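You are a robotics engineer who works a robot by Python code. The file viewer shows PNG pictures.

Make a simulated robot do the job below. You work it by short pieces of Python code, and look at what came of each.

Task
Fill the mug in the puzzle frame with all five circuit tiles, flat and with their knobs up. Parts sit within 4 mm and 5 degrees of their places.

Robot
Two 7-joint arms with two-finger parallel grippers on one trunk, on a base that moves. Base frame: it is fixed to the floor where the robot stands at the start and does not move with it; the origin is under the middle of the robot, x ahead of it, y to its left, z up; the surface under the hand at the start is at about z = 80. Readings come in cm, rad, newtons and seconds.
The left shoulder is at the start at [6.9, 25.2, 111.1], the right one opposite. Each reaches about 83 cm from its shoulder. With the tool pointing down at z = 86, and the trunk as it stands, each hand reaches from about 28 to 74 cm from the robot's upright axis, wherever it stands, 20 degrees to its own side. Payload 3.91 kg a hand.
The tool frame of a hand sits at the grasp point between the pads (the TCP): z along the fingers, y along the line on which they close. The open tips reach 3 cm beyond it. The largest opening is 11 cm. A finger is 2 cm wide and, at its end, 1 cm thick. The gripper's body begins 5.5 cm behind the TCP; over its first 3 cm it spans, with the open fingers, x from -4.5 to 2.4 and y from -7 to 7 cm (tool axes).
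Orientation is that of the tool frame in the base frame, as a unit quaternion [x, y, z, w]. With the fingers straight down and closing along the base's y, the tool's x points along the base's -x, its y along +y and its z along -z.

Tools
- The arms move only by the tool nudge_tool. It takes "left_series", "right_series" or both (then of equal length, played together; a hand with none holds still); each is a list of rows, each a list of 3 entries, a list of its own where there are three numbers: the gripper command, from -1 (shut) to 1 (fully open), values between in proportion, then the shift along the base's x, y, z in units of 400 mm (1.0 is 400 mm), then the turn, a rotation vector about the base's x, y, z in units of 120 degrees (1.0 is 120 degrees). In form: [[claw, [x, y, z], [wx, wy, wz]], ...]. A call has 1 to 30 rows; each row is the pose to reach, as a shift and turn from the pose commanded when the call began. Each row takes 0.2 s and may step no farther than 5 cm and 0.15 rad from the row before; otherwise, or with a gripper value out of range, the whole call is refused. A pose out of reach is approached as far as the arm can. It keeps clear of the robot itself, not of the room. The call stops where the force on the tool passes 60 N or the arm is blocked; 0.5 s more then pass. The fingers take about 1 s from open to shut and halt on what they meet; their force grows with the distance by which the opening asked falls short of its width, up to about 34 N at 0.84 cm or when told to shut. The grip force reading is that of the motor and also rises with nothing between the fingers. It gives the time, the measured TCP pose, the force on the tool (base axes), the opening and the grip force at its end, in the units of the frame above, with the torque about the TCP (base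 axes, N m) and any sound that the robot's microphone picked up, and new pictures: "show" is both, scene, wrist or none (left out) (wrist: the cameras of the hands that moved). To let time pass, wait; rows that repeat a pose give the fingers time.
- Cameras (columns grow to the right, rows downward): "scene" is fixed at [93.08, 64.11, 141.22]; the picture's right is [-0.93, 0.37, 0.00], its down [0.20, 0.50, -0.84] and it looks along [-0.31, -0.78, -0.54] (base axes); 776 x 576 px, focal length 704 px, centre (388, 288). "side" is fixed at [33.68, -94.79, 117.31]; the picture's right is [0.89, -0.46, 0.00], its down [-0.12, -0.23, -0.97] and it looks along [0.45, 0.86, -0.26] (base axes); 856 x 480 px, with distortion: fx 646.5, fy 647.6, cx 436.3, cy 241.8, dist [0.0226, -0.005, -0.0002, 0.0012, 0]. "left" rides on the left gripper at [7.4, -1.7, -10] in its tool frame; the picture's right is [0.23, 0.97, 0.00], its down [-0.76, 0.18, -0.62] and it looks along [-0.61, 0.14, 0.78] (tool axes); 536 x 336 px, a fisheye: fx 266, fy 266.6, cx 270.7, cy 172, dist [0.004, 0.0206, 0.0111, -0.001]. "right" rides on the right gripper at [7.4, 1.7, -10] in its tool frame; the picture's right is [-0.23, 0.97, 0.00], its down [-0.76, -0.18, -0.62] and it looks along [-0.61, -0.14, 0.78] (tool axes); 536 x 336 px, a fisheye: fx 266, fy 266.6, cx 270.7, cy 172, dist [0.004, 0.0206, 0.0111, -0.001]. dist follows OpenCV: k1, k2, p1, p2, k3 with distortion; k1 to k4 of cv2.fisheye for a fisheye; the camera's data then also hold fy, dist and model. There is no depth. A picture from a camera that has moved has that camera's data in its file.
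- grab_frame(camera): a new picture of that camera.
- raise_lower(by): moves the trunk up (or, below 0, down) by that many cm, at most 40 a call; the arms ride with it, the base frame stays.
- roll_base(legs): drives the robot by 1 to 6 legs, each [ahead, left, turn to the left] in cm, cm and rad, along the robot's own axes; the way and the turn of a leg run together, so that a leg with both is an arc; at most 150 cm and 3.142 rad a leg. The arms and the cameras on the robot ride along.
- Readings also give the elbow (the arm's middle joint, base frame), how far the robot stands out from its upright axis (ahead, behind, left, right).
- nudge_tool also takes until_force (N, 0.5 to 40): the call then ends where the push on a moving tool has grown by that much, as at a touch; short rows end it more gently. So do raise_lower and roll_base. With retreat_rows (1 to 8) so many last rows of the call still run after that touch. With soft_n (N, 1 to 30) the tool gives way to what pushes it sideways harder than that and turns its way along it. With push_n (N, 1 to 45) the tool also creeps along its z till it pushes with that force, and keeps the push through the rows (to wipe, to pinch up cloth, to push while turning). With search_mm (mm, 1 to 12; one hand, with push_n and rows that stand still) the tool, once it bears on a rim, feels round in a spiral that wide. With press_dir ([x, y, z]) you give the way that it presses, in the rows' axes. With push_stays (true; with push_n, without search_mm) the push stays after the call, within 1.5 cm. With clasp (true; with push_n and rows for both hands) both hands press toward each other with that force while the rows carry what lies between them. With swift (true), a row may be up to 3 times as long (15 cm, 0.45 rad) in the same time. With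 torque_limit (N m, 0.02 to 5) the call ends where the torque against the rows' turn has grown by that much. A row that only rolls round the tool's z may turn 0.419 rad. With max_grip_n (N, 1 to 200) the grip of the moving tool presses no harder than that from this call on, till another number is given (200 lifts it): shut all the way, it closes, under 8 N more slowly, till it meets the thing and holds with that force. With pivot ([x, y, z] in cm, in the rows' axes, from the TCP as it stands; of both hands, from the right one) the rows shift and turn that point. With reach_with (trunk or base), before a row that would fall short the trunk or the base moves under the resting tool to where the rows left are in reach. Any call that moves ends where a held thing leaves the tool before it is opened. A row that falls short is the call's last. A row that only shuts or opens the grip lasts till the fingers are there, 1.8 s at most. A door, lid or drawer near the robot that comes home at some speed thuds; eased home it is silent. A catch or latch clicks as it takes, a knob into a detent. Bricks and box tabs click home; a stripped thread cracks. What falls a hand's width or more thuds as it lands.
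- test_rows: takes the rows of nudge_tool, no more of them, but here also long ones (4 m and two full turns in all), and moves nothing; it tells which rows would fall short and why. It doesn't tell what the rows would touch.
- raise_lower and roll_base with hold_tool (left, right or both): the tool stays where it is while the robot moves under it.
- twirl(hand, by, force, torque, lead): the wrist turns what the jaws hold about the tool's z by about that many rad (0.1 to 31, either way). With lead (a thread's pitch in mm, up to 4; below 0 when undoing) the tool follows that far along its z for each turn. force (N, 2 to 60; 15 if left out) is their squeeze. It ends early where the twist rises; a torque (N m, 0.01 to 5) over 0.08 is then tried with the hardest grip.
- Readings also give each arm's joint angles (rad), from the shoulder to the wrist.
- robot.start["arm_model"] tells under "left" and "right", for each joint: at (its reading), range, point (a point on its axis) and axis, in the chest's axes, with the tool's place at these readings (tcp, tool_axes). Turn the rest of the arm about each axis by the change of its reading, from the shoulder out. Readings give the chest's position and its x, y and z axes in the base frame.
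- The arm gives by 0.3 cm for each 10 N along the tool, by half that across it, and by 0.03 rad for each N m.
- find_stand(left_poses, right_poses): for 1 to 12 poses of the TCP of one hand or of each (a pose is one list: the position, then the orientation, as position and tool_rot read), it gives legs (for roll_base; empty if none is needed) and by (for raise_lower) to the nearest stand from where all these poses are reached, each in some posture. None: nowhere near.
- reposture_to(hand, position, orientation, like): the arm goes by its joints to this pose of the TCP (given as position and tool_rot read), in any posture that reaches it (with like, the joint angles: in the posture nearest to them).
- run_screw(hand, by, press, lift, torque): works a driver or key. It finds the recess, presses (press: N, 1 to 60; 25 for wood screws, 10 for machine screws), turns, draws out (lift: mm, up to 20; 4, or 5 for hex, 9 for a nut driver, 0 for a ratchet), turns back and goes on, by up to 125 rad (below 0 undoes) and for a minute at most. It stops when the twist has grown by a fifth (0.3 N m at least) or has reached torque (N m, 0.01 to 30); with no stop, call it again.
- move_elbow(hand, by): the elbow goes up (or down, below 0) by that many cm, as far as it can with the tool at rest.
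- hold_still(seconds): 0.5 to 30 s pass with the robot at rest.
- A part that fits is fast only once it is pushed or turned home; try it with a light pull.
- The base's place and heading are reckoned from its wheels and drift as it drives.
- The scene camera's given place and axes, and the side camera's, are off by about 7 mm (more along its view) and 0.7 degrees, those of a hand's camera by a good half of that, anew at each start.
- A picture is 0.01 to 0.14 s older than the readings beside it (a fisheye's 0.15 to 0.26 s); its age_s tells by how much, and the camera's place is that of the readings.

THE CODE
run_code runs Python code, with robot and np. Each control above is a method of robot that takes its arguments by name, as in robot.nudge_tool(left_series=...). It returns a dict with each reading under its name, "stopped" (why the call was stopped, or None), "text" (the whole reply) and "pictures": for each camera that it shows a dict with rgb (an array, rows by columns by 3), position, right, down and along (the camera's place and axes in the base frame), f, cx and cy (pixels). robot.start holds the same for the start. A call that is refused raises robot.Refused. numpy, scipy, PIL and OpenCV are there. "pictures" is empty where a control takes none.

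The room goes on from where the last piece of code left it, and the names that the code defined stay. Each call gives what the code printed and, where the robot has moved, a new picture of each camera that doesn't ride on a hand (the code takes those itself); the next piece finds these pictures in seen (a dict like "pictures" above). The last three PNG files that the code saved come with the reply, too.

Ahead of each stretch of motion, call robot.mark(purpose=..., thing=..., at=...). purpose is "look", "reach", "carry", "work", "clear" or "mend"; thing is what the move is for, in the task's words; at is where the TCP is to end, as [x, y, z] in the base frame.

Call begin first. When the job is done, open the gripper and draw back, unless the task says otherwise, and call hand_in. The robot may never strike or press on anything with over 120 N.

Request:
begin()

```text
The code runs in /workdir/runs/start0.
time: 0.0
left_position: [49.12, 9.27, 111.33]
left_tool_rot: [-0.001, 1.0, 0.0, 0.0]
left_wrist_force: [0.3, 0.4, 0.5]
left_ft_torque: [0.0, 0.03, 0.03]
left_opening: 10.99
left_gripper_force: 0.1
left_joint angles: [2.224, 0.38, -1.178, 1.599, 1.735, -2.011, 1.285]
left_elbow: [38.35, 35.03, 117.08]
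right_position: [39.47, -30.54, 109.83]
right_tool_rot: [0.0, 1.0, 0.0, 0.001]
right_wrist_force: [0.0, -0.2, 0.1]
right_ft_torque: [-0.01, -0.01, -0.02]
right_opening: 11.0
right_gripper_force: 0.1
right_joint angles: [0.195, 2.236, 0.607, 2.082, 2.22, -1.438, 0.773]
right_elbow: [15.69, -50.36, 131.14]
trunk travel left (down, up): [-37.5, 13.9]
robot x, y, heading: [-0.1, -0.13, 0.001]
stands out: [53.6, 30.0, 42.4, 58.4]
chest position: [5.1, 0.01, 112.09]
chest axes: [[0.8749, 0.0, -0.4843], [0.0, 1.0, 0.0], [0.4843, 0.0, 0.8749]]
at 0 s; pictures: scene, side
```

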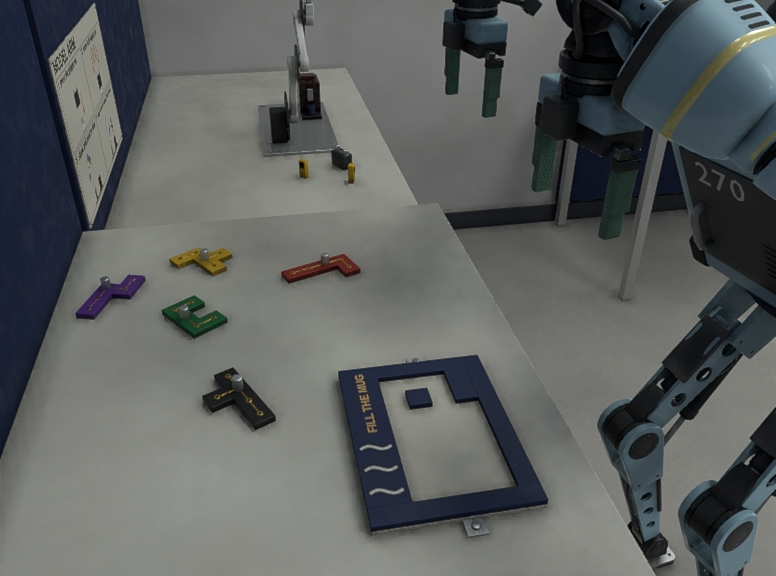

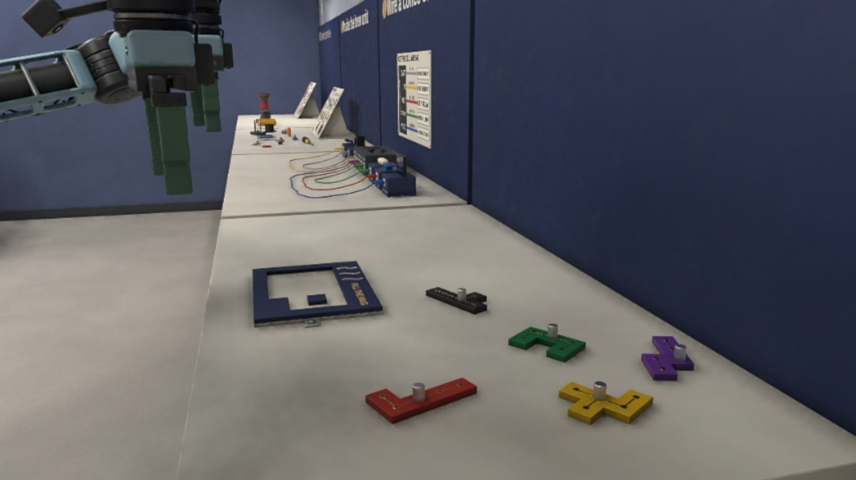

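```python
import cv2, json
from PIL import Image
print(robot.start.keys())
for k,v in robot.start['pictures'].items():
    print(k,{a:(b if a!='rgb' else b.shape) for a,b in v.items()})
P={}
for c in ['scene','side','left','right']:
    r=robot.grab_frame(camera=c)
    P[c]=r['pictures'][c]
    print(c,{a:(b if a!='rgb' else b.shape) for a,b in P[c].items()})
def save(name,img,s=1):
    if s!=1: img=cv2.resize(img,None,fx=s,fy=s,interpolation=cv2.INTER_CUBIC)
    Image.fromarray(img).save(name)
save('left.png',P['left']['rgb'],2)
save('right.png',P['right']['rgb'],2)
save('scene.png',P['scene']['rgb'][200:560,50:570],3)
print(robot.start['arm_model'])
```

```text
dict_keys(['stopped', 'text', 'time', 'left_position', 'left_tool_rot', 'left_wrist_force', 'left_ft_torque', 'left_opening', 'left_gripper_force', 'left_joint angles', 'left_elbow', 'right_position', 'right_tool_rot', 'right_wrist_force', 'right_ft_torque', 'right_opening', 'right_gripper_force', 'right_joint angles', 'right_elbow', 'trunk travel left (down, up)', 'robot x, y, heading', 'stands out', 'chest position', 'chest axes', 'pictures', 'arm_model'])
scene {'position': array([ 93.08,  64.11, 141.22]), 'right': array([-0.9276,  0.3735,  0.    ]), 'down': array([ 0.2021,  0.5019, -0.841 ]), 'along': array([-0.3141, -0.7801, -0.541 ]), 'f': 704.2, 'cx': 388.0, 'cy': 288.0, 'age_s': 0.03, 'rgb': (576, 776, 3)}
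right {'position': array([ 32.05, -28.91, 119.75]), 'right': array([2.263e-01, 9.740e-01, 9.000e-04]), 'down': array([ 0.7609, -0.1774,  0.6242]), 'along': array([ 0.6081, -0.1406, -0.7813]), 'f': 266.0, 'cx': 270.7, 'cy': 172.0, 'fy': 266.6, 'dist': array([ 0.004 ,  0.0206,  0.0111, -0.001 ]), 'model': 'fisheye', 'age_s': 0.177, 'rgb': (336, 536, 3)}
left {'position': array([ 41.8 ,   7.53, 121.5 ]), 'right': array([-0.2277,  0.9737, -0.0013]), 'down': array([0.7621, 0.179 , 0.6223]), 'along': array([ 0.6062,  0.1408, -0.7828]), 'f': 266.0, 'cx': 270.7, 'cy': 172.0, 'fy': 266.6, 'dist': array([ 0.004 ,  0.0206,  0.0111, -0.001 ]), 'model': 'fisheye', 'age_s': 0.182, 'rgb': (336, 536, 3)}
side {'position': array([ 33.68, -94.79, 117.31]), 'right': array([ 0.8869, -0.4619,  0.    ]), 'down': array([-0.1191, -0.2287, -0.9662]), 'along': array([ 0.4463,  0.857 , -0.2579]), 'f': 646.5, 'cx': 436.3, 'cy': 241.8, 'fy': 647.6, 'dist': array([ 0.0226, -0.005 , -0.0002,  0.0012,  0.    ]), 'model': 'radial', 'age_s': 0.023, 'rgb': (480, 856, 3)}
scene {'position': array([ 93.08,  64.11, 141.22]), 'right': array([-0.9276,  0.3735,  0.    ]), 'down': array([ 0.2021,  0.5019, -0.841 ]), 'along': array([-0.3141, -0.7801, -0.541 ]), 'f': 704.2, 'cx': 388.0, 'cy': 288.0, 'age_s': 0.03, 'rgb': (576, 776, 3)}
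side {'position': array([ 33.68, -94.79, 117.31]), 'right': array([ 0.8869, -0.4619,  0.    ]), 'down': array([-0.1191, -0.2287, -0.9662]), 'along': array([ 0.4463,  0.857 , -0.2579]), 'f': 646.5, 'cx': 436.3, 'cy': 241.8, 'fy': 647.6, 'dist': array([ 0.0226, -0.005 , -0.0002,  0.0012,  0.    ]), 'model': 'radial', 'age_s': 0.023, 'rgb': (480, 856, 3)}
left {'position': array([ 41.8 ,   7.53, 121.5 ]), 'right': array([-0.2277,  0.9737, -0.0013]), 'down': array([0.7621, 0.179 , 0.6223]), 'along': array([ 0.6062,  0.1408, -0.7828]), 'f': 266.0, 'cx': 270.7, 'cy': 172.0, 'fy': 266.6, 'dist': array([ 0.004 ,  0.0206,  0.0111, -0.001 ]), 'model': 'fisheye', 'age_s': 0.182, 'rgb': (336, 536, 3)}
right {'position': array([ 32.05, -28.91, 119.75]), 'right': array([2.263e-01, 9.740e-01, 9.000e-04]), 'down': array([ 0.7609, -0.1774,  0.6242]), 'along': array([ 0.6081, -0.1406, -0.7813]), 'f': 266.0, 'cx': 270.7, 'cy': 172.0, 'fy': 266.6, 'dist': array([ 0.004 ,  0.0206,  0.0111, -0.001 ]), 'model': 'fisheye', 'age_s': 0.177, 'rgb': (336, 536, 3)}
{'left': {'at': [2.22355, 0.38118, -1.1774, 1.59925, 1.73556, -2.0101, 1.28404], 'range': [[-1.15192, 2.96706], [-0.40143, 2.56563], [-2.56563, 2.56563], [0.03491, 2.51327], [-2.86234, 2.86234], [-2.00713, 2.00713], [-3.00197, 3.00197]], 'point': [[2.0, 18.2, 0.0], [2.0, 25.2, 0.0], [9.36, 28.91, 5.63], [26.66, 35.01, 20.3], [29.06, 27.52, 26.92], [29.46, 9.4, 37.3], [32.12, 9.4, 32.49]], 'axis': [[0.0, -1.0, 0.0], [-0.6074, 0.0, 0.7944], [-0.7374, -0.372, -0.5638], [0.6743, -0.3558, -0.6471], [-0.0191, 0.8676, -0.4969], [-0.8388, -0.2844, -0.4642], [-0.4843, 0.0003, 0.8749]], 'slides': [False, False, False, False, False, False, False], 'tcp': [38.66, 9.39, 20.68], 'tool_axes': [[-0.8749, -0.0015, -0.4843], [-0.0012, 1.0, -0.001], [0.4843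, -0.0003, -0.8749]]}, 'right': {'at': [0.19583, 2.23542, 0.60807, 2.08235, 2.21971, -1.43745, 0.77388], 'range': [[-1.15192, 2.96706], [-0.40143, 2.56563], [-2.56563, 2.56563], [0.03491, 2.51327], [-2.86234, 2.86234], [-2.00713, 2.00713], [-3.00197, 3.00197]], 'point': [[2.0, -18.2, 0.0], [2.0, -25.2, 0.0], [0.8, -33.06, 6.04], [0.16, -50.34, 21.94], [7.63, -45.07, 26.64], [21.93, -30.6, 31.39], [24.59, -30.6, 26.58]], 'axis': [[0.0, -1.0, 0.0], [-0.9809, 0.0, -0.1945], [-0.12, -0.7871, 0.605], [-0.6861, 0.5062, 0.5226], [0.6844, 0.6926, 0.2276], [0.6112, -0.7153, 0.3388], [0.485, 0.0002, -0.8745]], 'slides': [False, False, False, False, False, False, False], 'tcp': [31.14, -30.6, 14.78], 'tool_axes': [[-0.8745, 0.0001, -0.485], [0.0, 1.0, 0.0002], [0.485, 0.0002, -0.8745]]}}
at 0 s; pictures: left.png, right.png, scene.png
```

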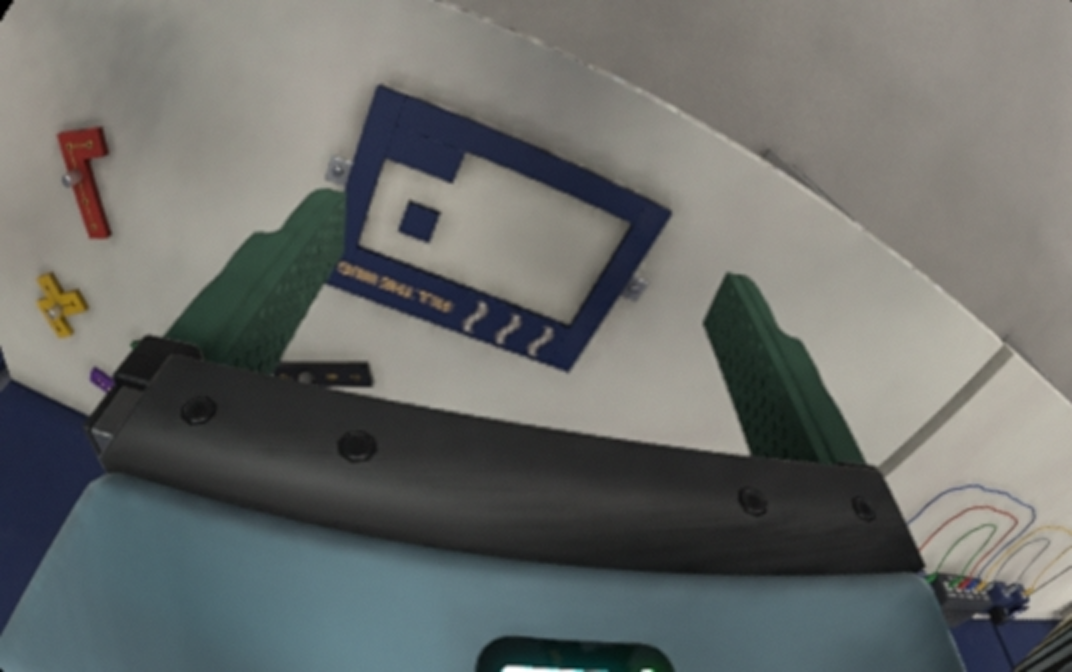

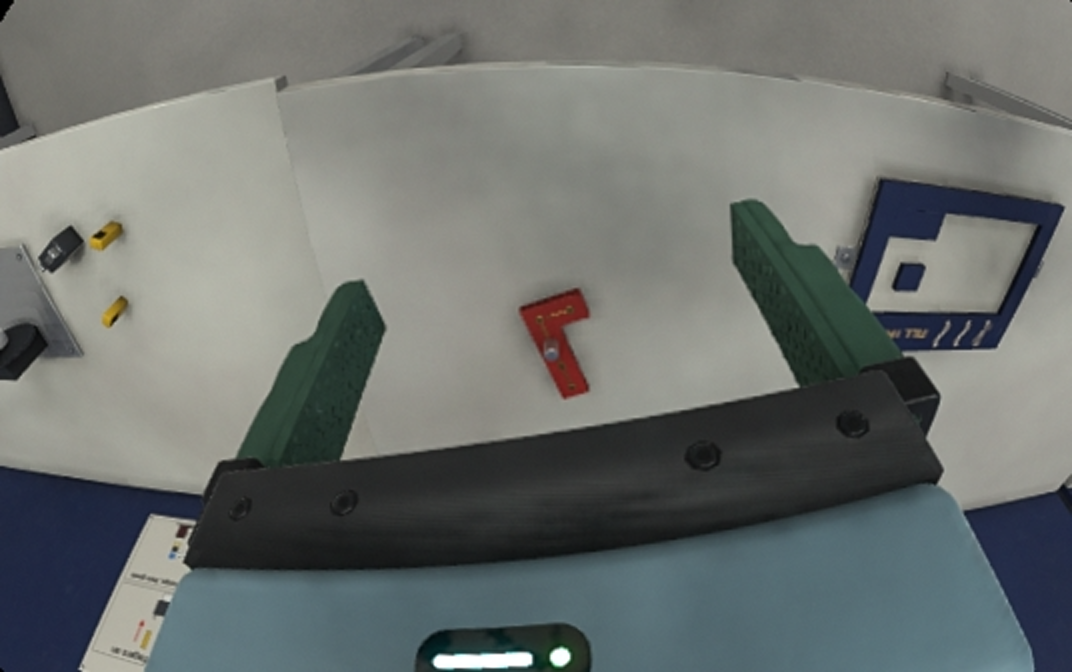

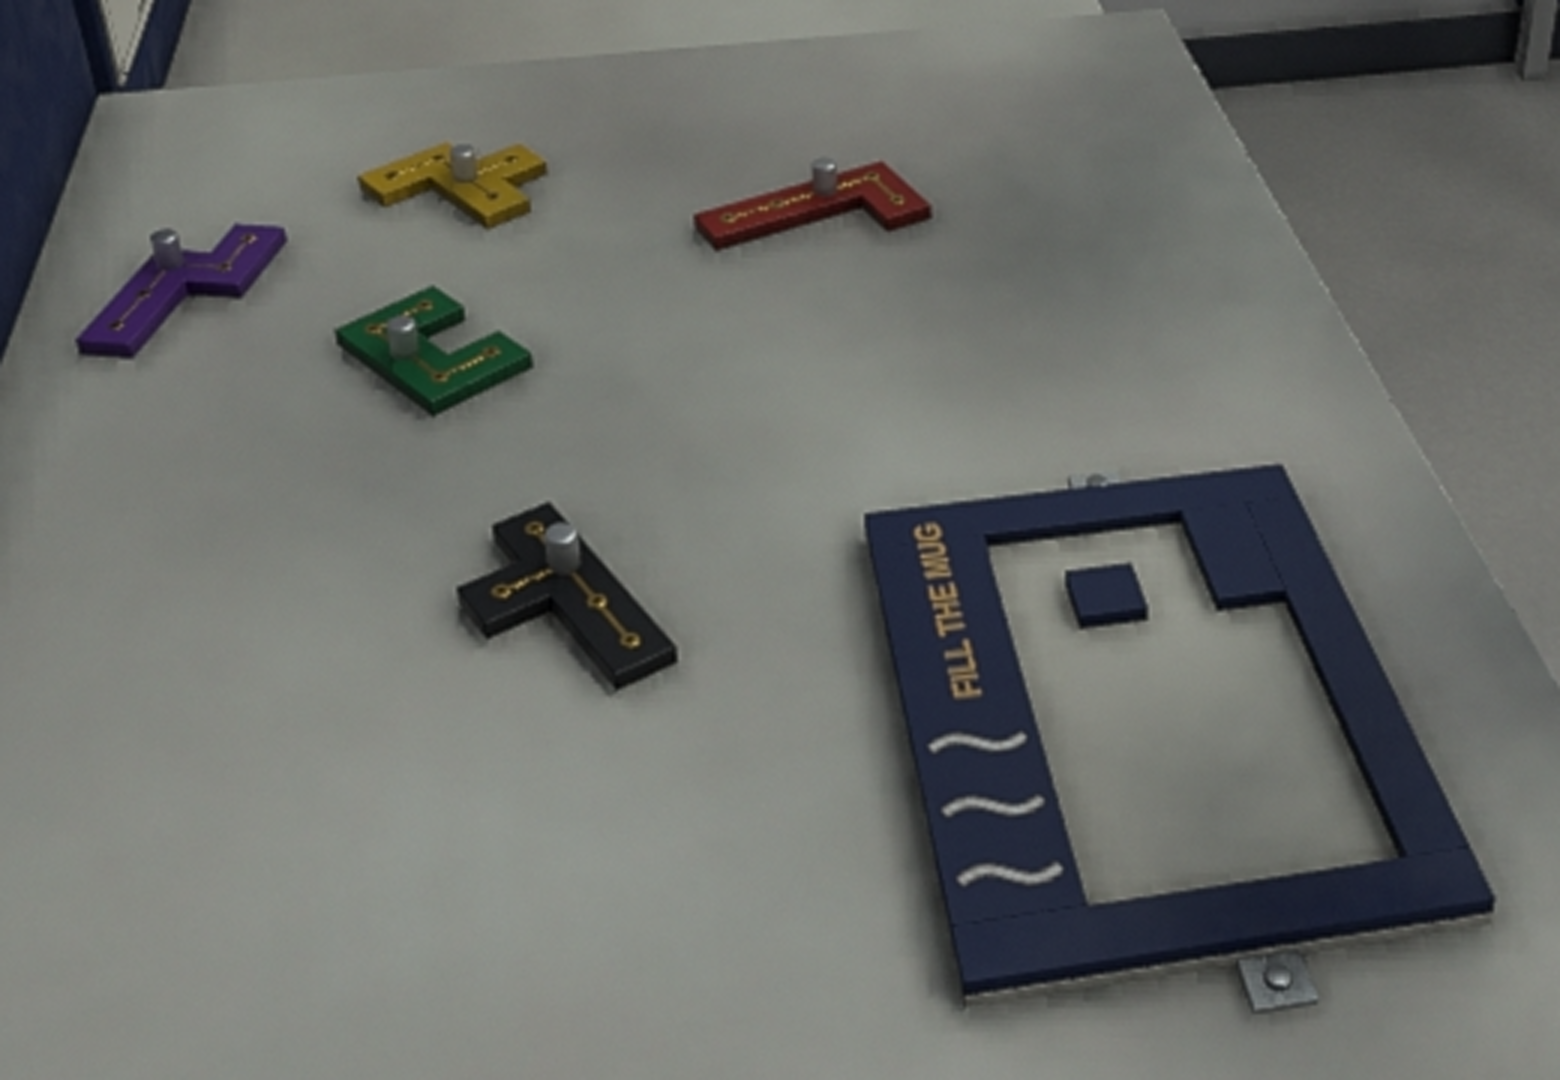

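```python
from scipy.spatial.transform import Rotation as Rot
def camR(c):
    R=np.array([c['right'],c['down'],c['along']],float)
    U,S,Vt=np.linalg.svd(R); return U@Vt
def proj(c,X):
    X=np.asarray(X,float); sh=X.shape[:-1]
    p=(X.reshape(-1,3)-c['position'])@camR(c).T
    fx=c['f'];fy=c.get('fy',fx);m=c.get('model')
    if m=='fisheye':
        r=np.hypot(p[:,0],p[:,1]); th=np.arctan2(r,p[:,2]); k=c['dist']
        td=th*(1+k[0]*th**2+k[1]*th**4+k[2]*th**6+k[3]*th**8)
        s=td/np.maximum(r,1e-9); x=p[:,0]*s;y=p[:,1]*s
    else:
        x=p[:,0]/p[:,2];y=p[:,1]/p[:,2]
        if m=='radial':
            k1,k2,p1,p2,k3=c['dist'];r2=x*x+y*y;g=1+k1*r2+k2*r2**2+k3*r2**3
            x,y=x*g+2*p1*x*y+p2*(r2+2*x*x),y*g+p1*(r2+2*y*y)+2*p2*x*y
    return np.stack([fx*x+c['cx'],fy*y+c['cy']],-1).reshape(*sh,2)
def ray(c,uv):
    uv=np.asarray(uv,float).reshape(-1,2);fx=c['f'];fy=c.get('fy',fx);m=c.get('model')
    x=(uv[:,0]-c['cx'])/fx;y=(uv[:,1]-c['cy'])/fy
    if m=='fisheye':
        td=np.hypot(x,y);th=td.copy();k=c['dist']
        for i in range(20):
            f=th*(1+k[0]*th**2+k[1]*th**4+k[2]*th**6+k[3]*th**8)-td
            th-=f/(1+3*k[0]*th**2+5*k[1]*th**4+7*k[2]*th**6+9*k[3]*th**8)
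        s=np.sin(th)/np.maximum(td,1e-9);d=np.stack([x*s,y*s,np.cos(th)],-1)
    else:
        if m=='radial':
            K=np.array([[fx,0,c['cx']],[0,fy,c['cy']],[0,0,1]])
            q=cv2.undistortPoints(uv.reshape(-1,1,2),K,np.array(c['dist'])).reshape(-1,2);x,y=q[:,0],q[:,1]
        d=np.stack([x,y,np.ones_like(x)],-1);d/=np.linalg.norm(d,axis=1,keepdims=True)
    return d@camR(c)
def onz(c,uv,z):
    d=ray(c,uv);t=(z-c['position'][2])/d[:,2];return c['position']+d*t[:,None]
def top(c,x0,x1,y0,y1,z,s=20,grid=5):
    # picture up = +x, picture left = +y
    xs=x1-(np.arange(int((x1-x0)*s))+.5)/s; ys=y1-(np.arange(int((y1-y0)*s))+.5)/s
    X,Y=np.meshgrid(xs,ys,indexing='ij')
    uv=proj(c,np.stack([X,Y,np.full_like(X,z)],-1)).astype(np.float32)
    im=cv2.remap(c['rgb'],uv[...,0],uv[...,1],cv2.INTER_CUBIC)
    if grid:
        im=im.copy()
        for x in np.arange(np.ceil(x0/grid)*grid,x1,grid):
            v=int((x1-x)*s);cv2.line(im,(0,v),(12,v),(255,0,0),1);cv2.putText(im,'%g'%x,(14,v+4),0,.45,(255,0,0),1)
            for y in np.arange(np.ceil(y0/grid)*grid,y1,grid):
                cv2.drawMarker(im,(int((y1-y)*s),v),(255,0,255),cv2.MARKER_CROSS,5,1)
        for y in np.arange(np.ceil(y0/grid)*grid,y1,grid):
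            u=int((y1-y)*s);cv2.line(im,(u,0),(u,12),(255,0,0),1);cv2.putText(im,'%g'%y,(u-10,26),0,.45,(255,0,0),1)
    return im
save('t_scene.png',top(P['scene'],30,100,-55,30,81,16))
save('t_side.png',top(P['side'],30,100,-55,30,81,16))
save('t_left.png',top(P['left'],30,100,-55,30,81,16))
```

```text
at 0 s; pictures: t_scene.png, t_side.png, t_left.png
```

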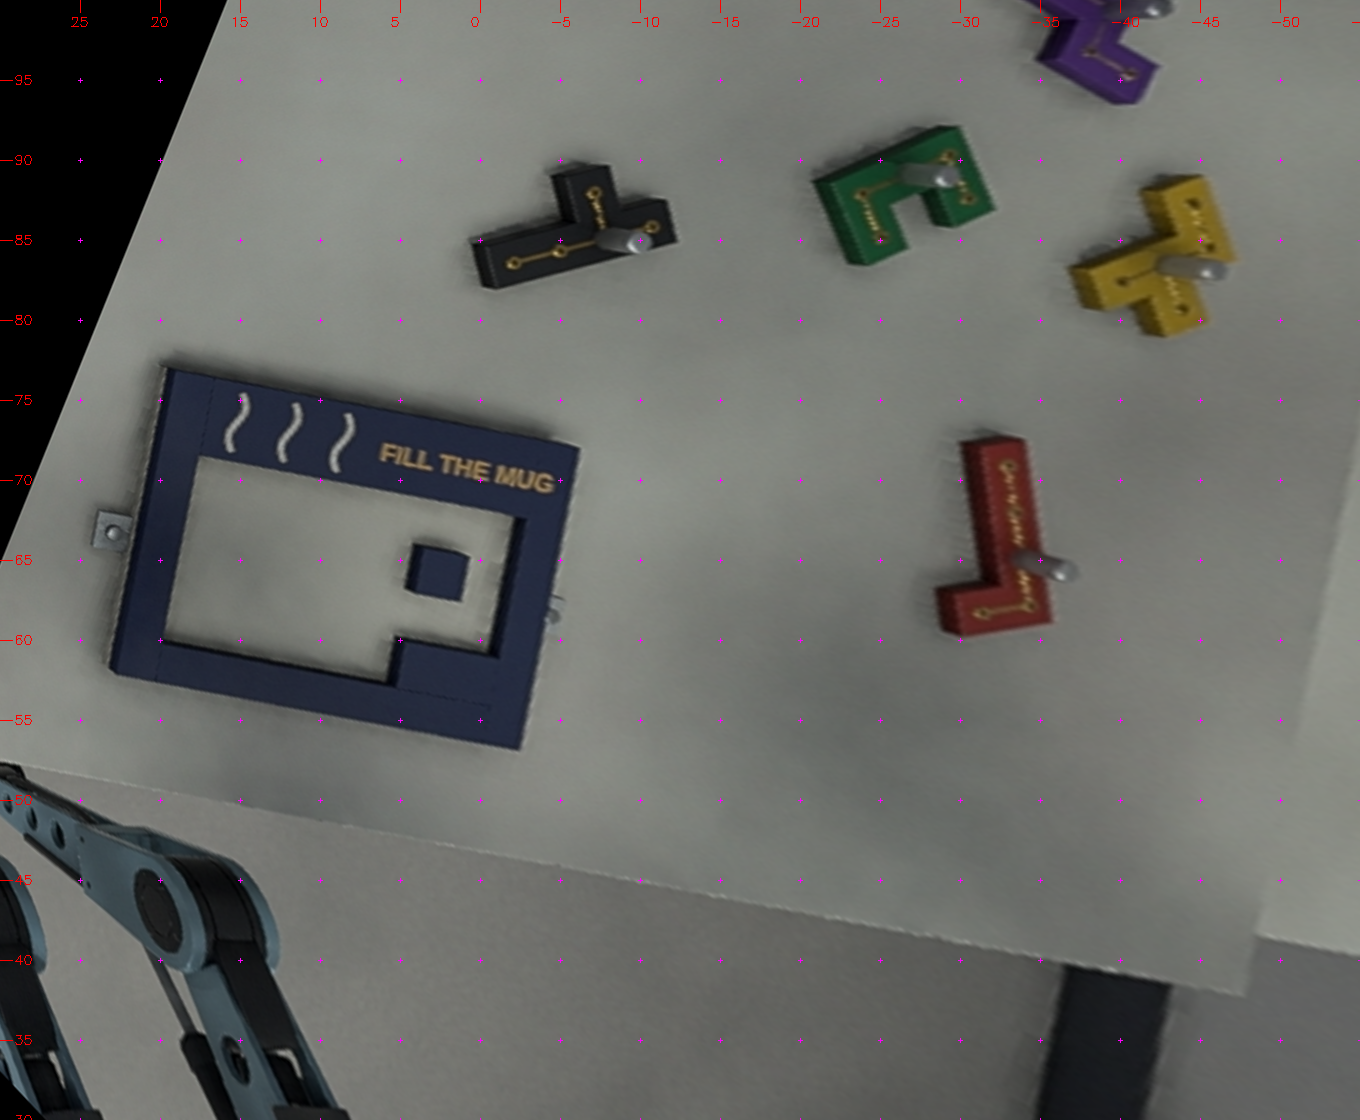

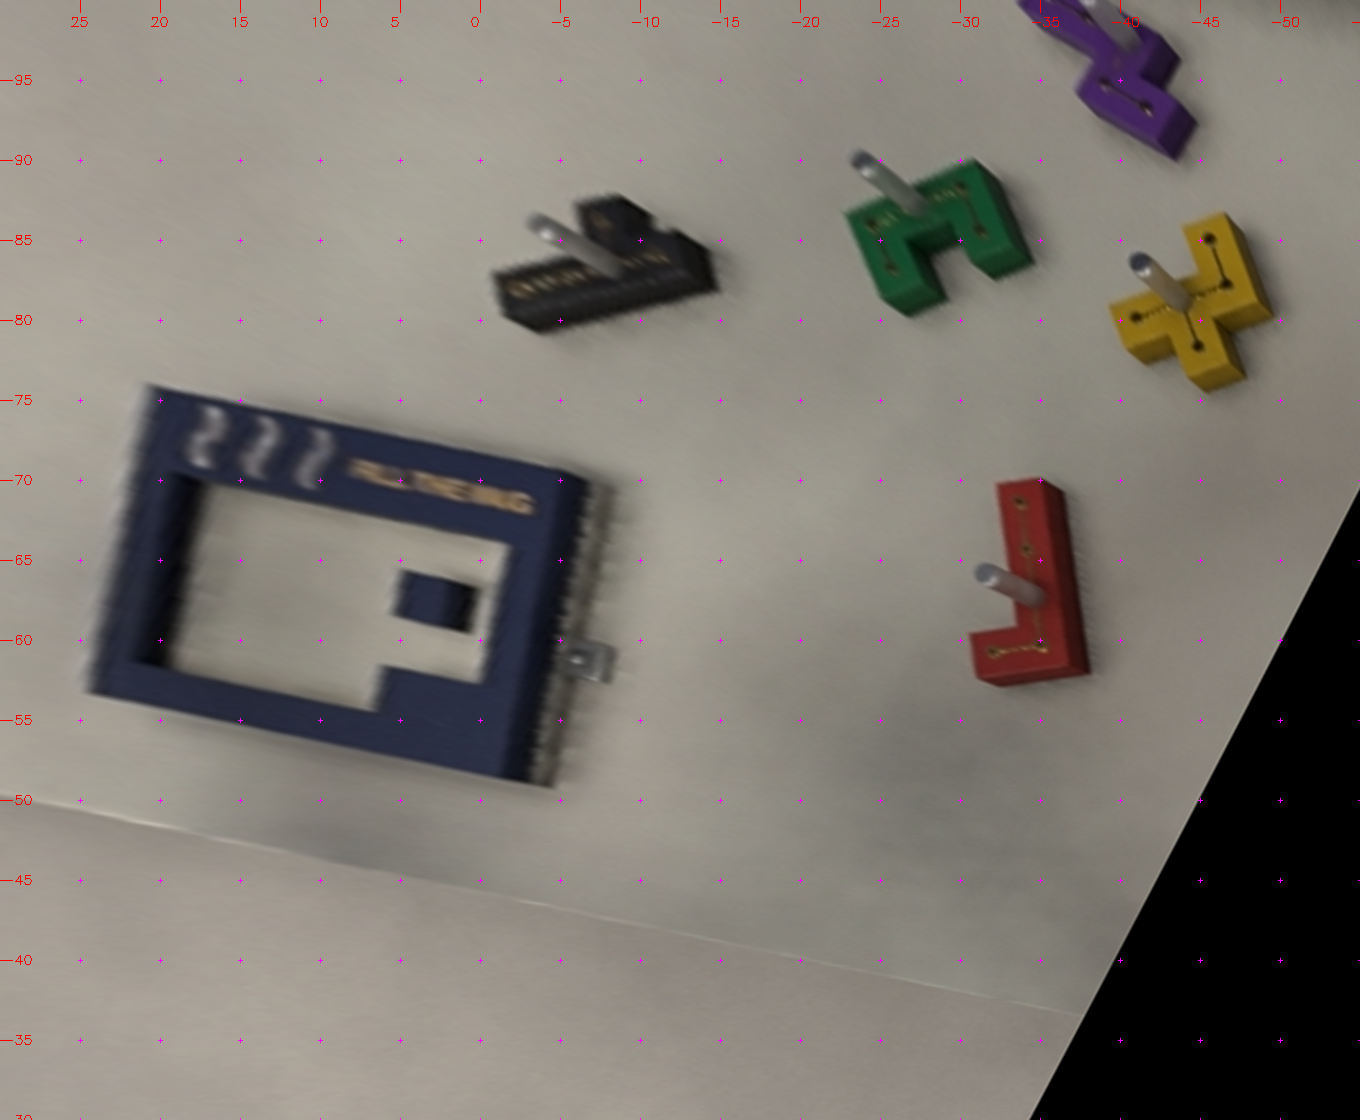

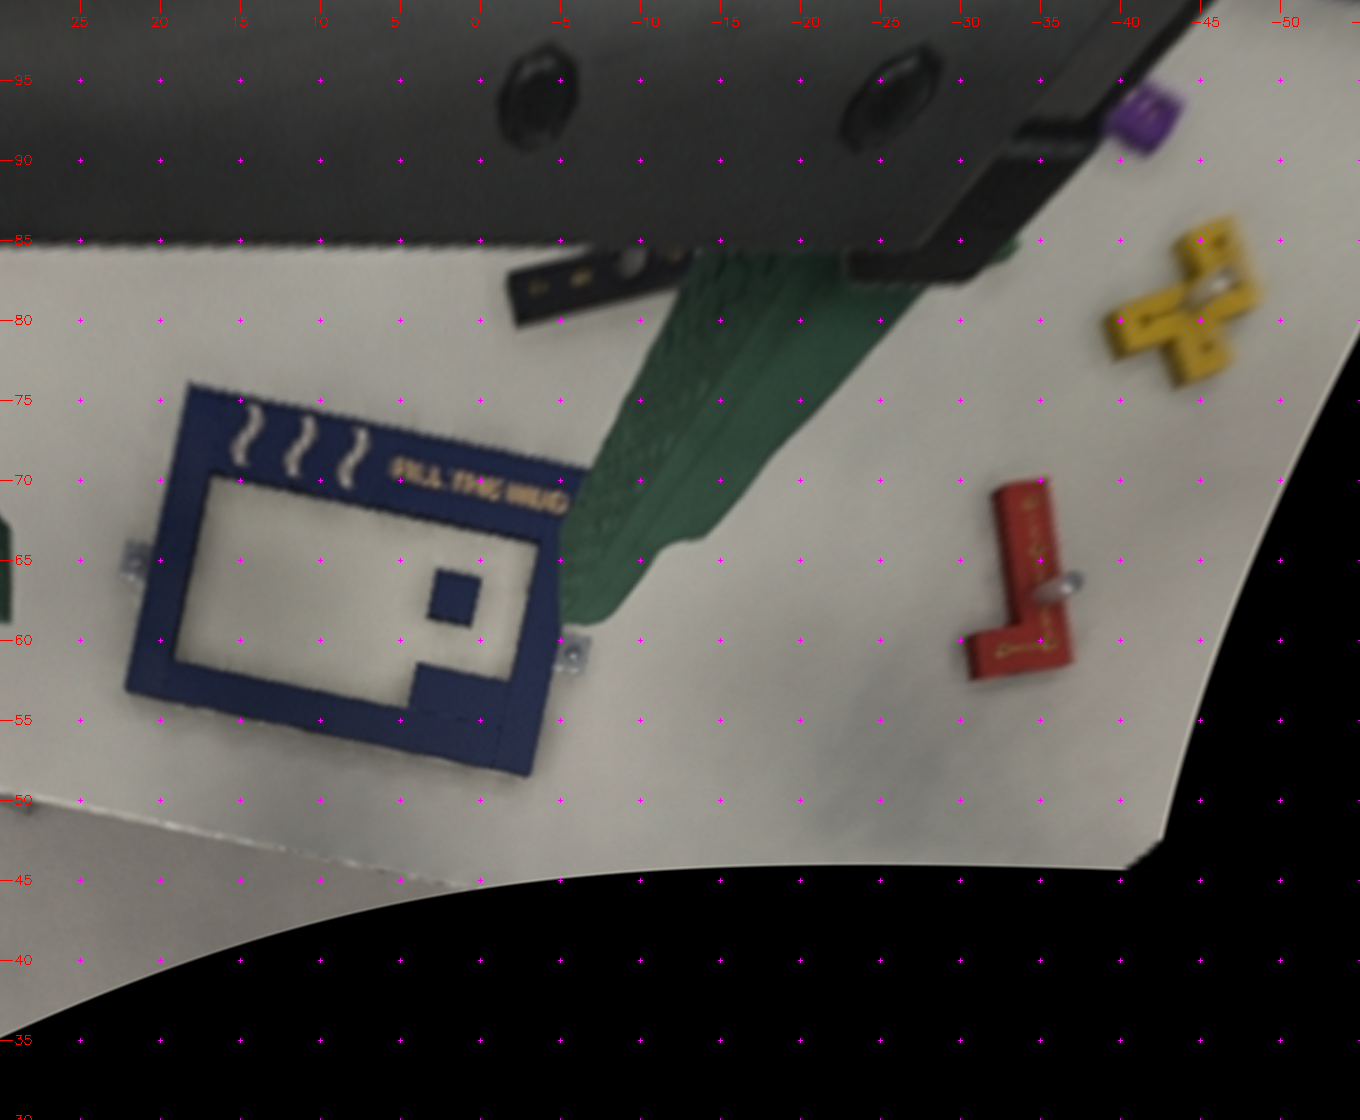

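```python
a=top(P['scene'],72,110,-55,-18,81,22); b=top(P['side'],72,110,-55,-18,81,22)
save('t2.png',np.hstack([a,b]))
save('side_c.png',P['side']['rgb'][250:440,340:720],4)
save('side_f.png',P['side']['rgb'][245:345,235:405],8)
```

```text
at 0 s; pictures: t2.png, side_c.png, side_f.png
```

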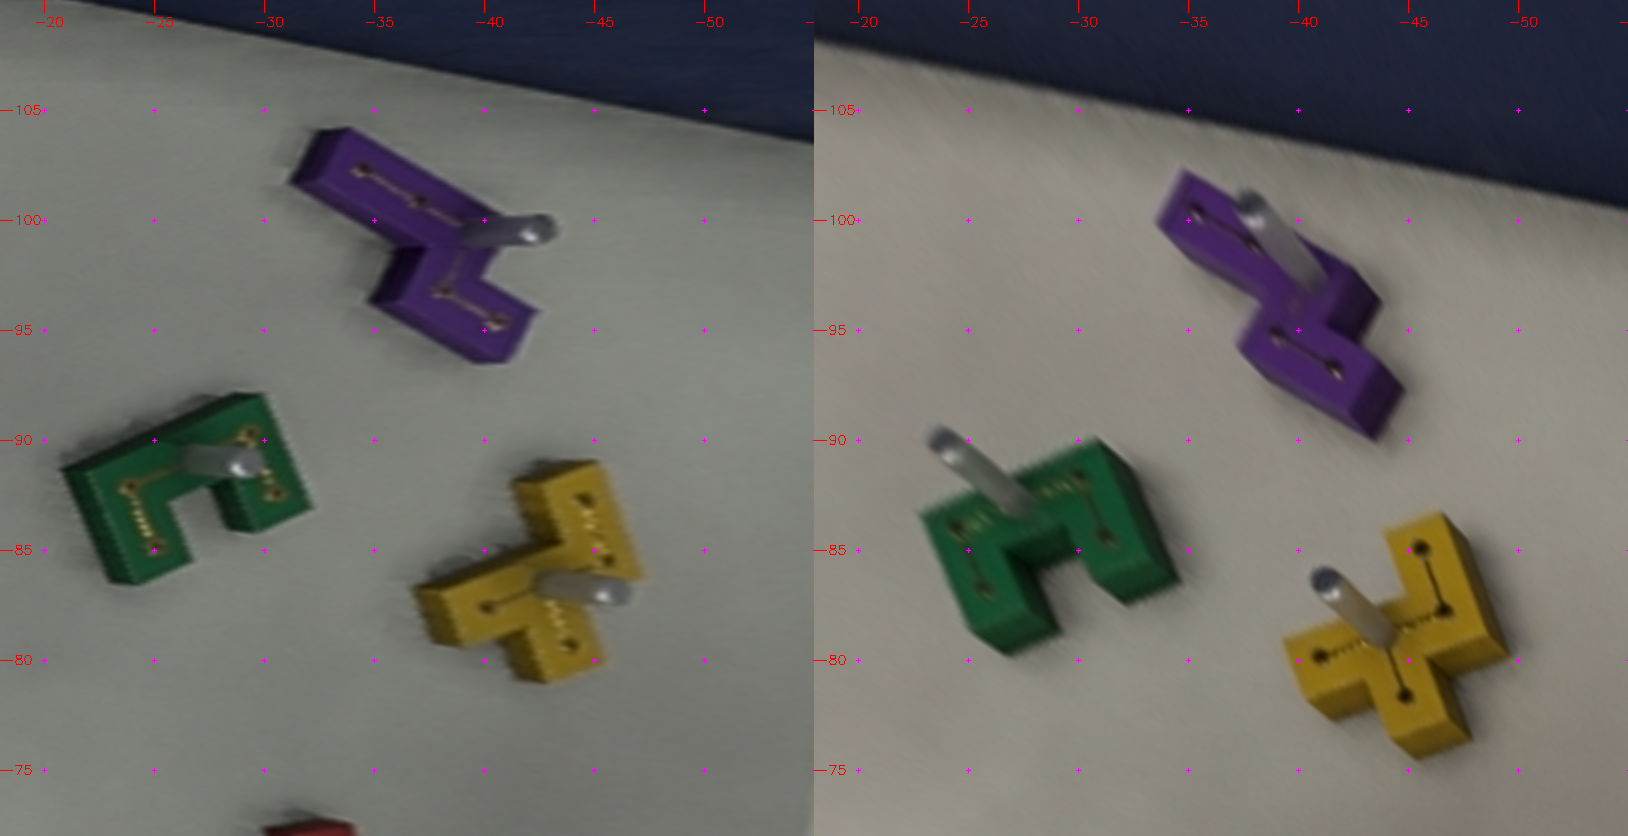

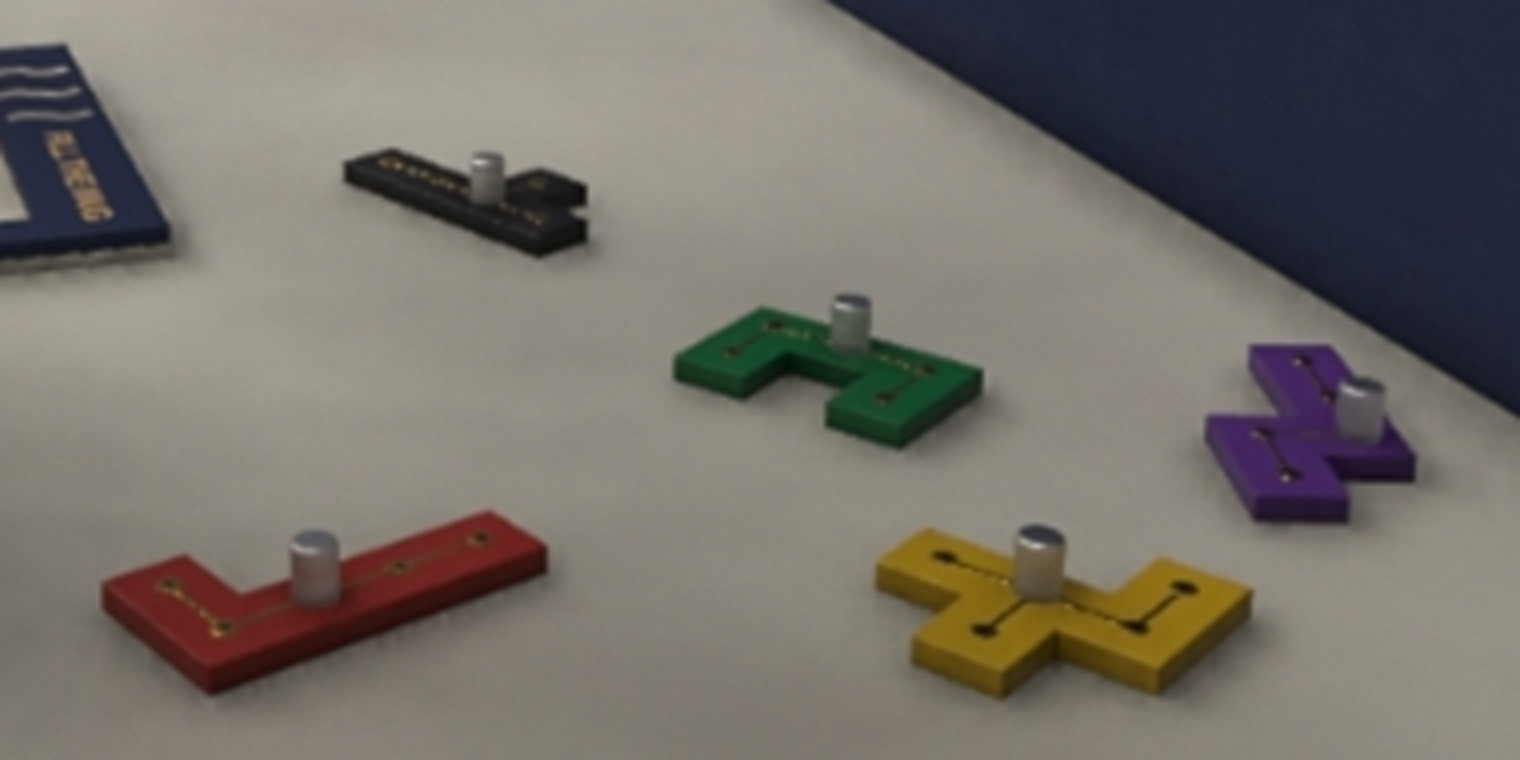

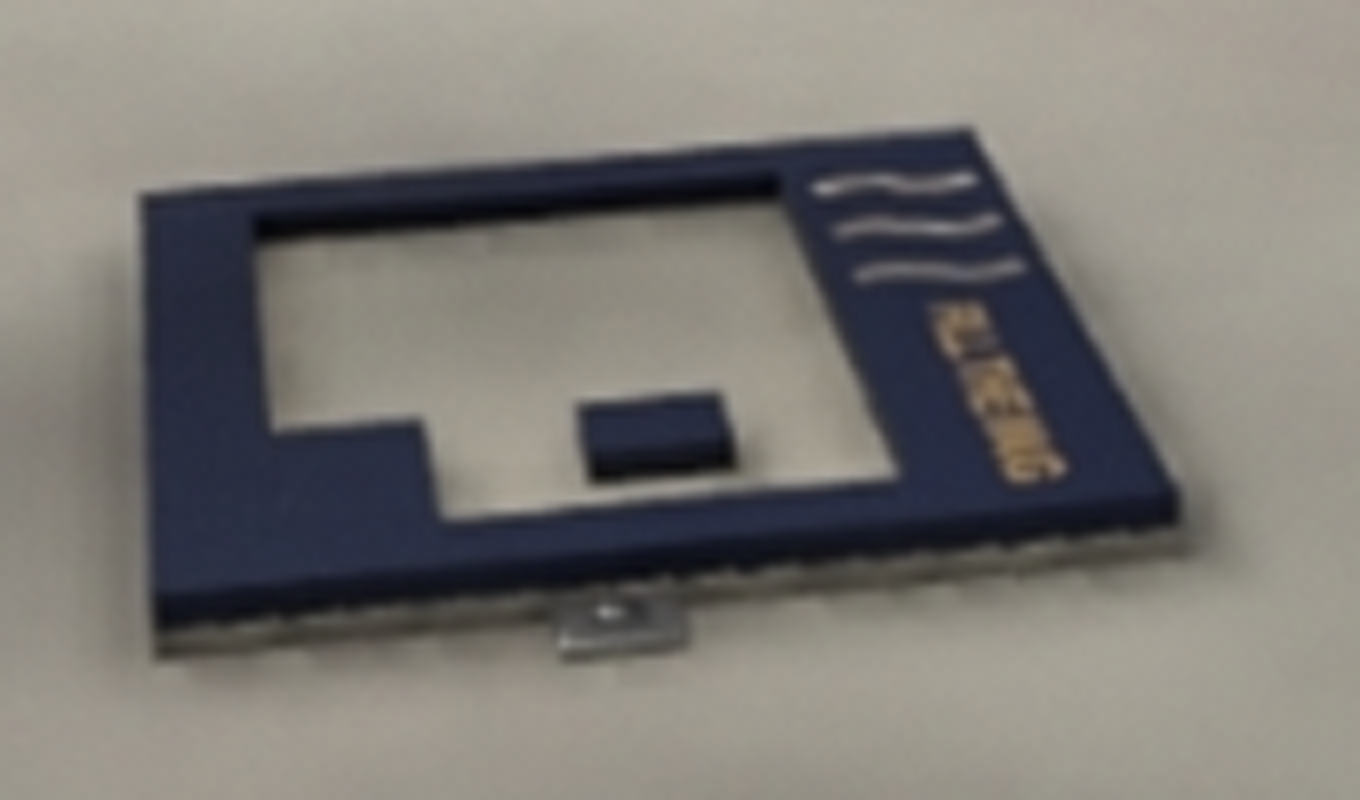

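```python
T={'red':[(0,2),(0,1),(0,0),(0,-1),(-1,-1)],
'black':[(-2,0),(-1,0),(0,0),(1,0),(0,1)],
'green':[(-1,0),(0,0),(1,0),(-1,-1),(1,-1)],
'yellow':[(0,0),(-1,0),(1,0),(0,-1),(1,1)],
'purple':[(-2,0),(-1,0),(0,0),(0,-1),(1,-1)]}
MUG={(i,j) for i in range(7) for j in range(4)}-{(5,2),(5,0),(6,0)}
def rk(c,k):
    for _ in range(k%4): c=[(-b,a) for a,b in c]
    return c
sols=[]
def rec(free,left,cur):
    if not left: sols.append(dict(cur));return
    n=left[0]
    for k in range(4):
        for o in free:
            s={(o[0]+a,o[1]+b) for a,b in rk(T[n],k)}
            if s<=free: rec(free-s,left[1:],cur+[(n,(o,k))])
rec(MUG,list(T),[])
for s in sols:
    print(s)
    g={}
    for n,(o,k) in s.items():
        for a,b in rk(T[n],k): g[(o[0]+a,o[1]+b)]=n[0].upper() if (a,b)==(0,0) else n[0]
    for j in range(3,-1,-1): print(' '.join(g.get((i,j),'#') for i in range(7)))
save('right_top.png',top(P['right'],30,100,-55,30,81,16))
save('scene_full.png',P['scene']['rgb'],2)
```

```text
{'red': ((5, 3), 1), 'black': ((3, 0), 0), 'green': ((1, 3), 0), 'yellow': ((1, 1), 2), 'purple': ((4, 1), 2)}
g G g r r R r
g y g p p # r
y Y y b P p p
y b b B b # #
at 0 s; pictures: right_top.png, scene_full.png
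```

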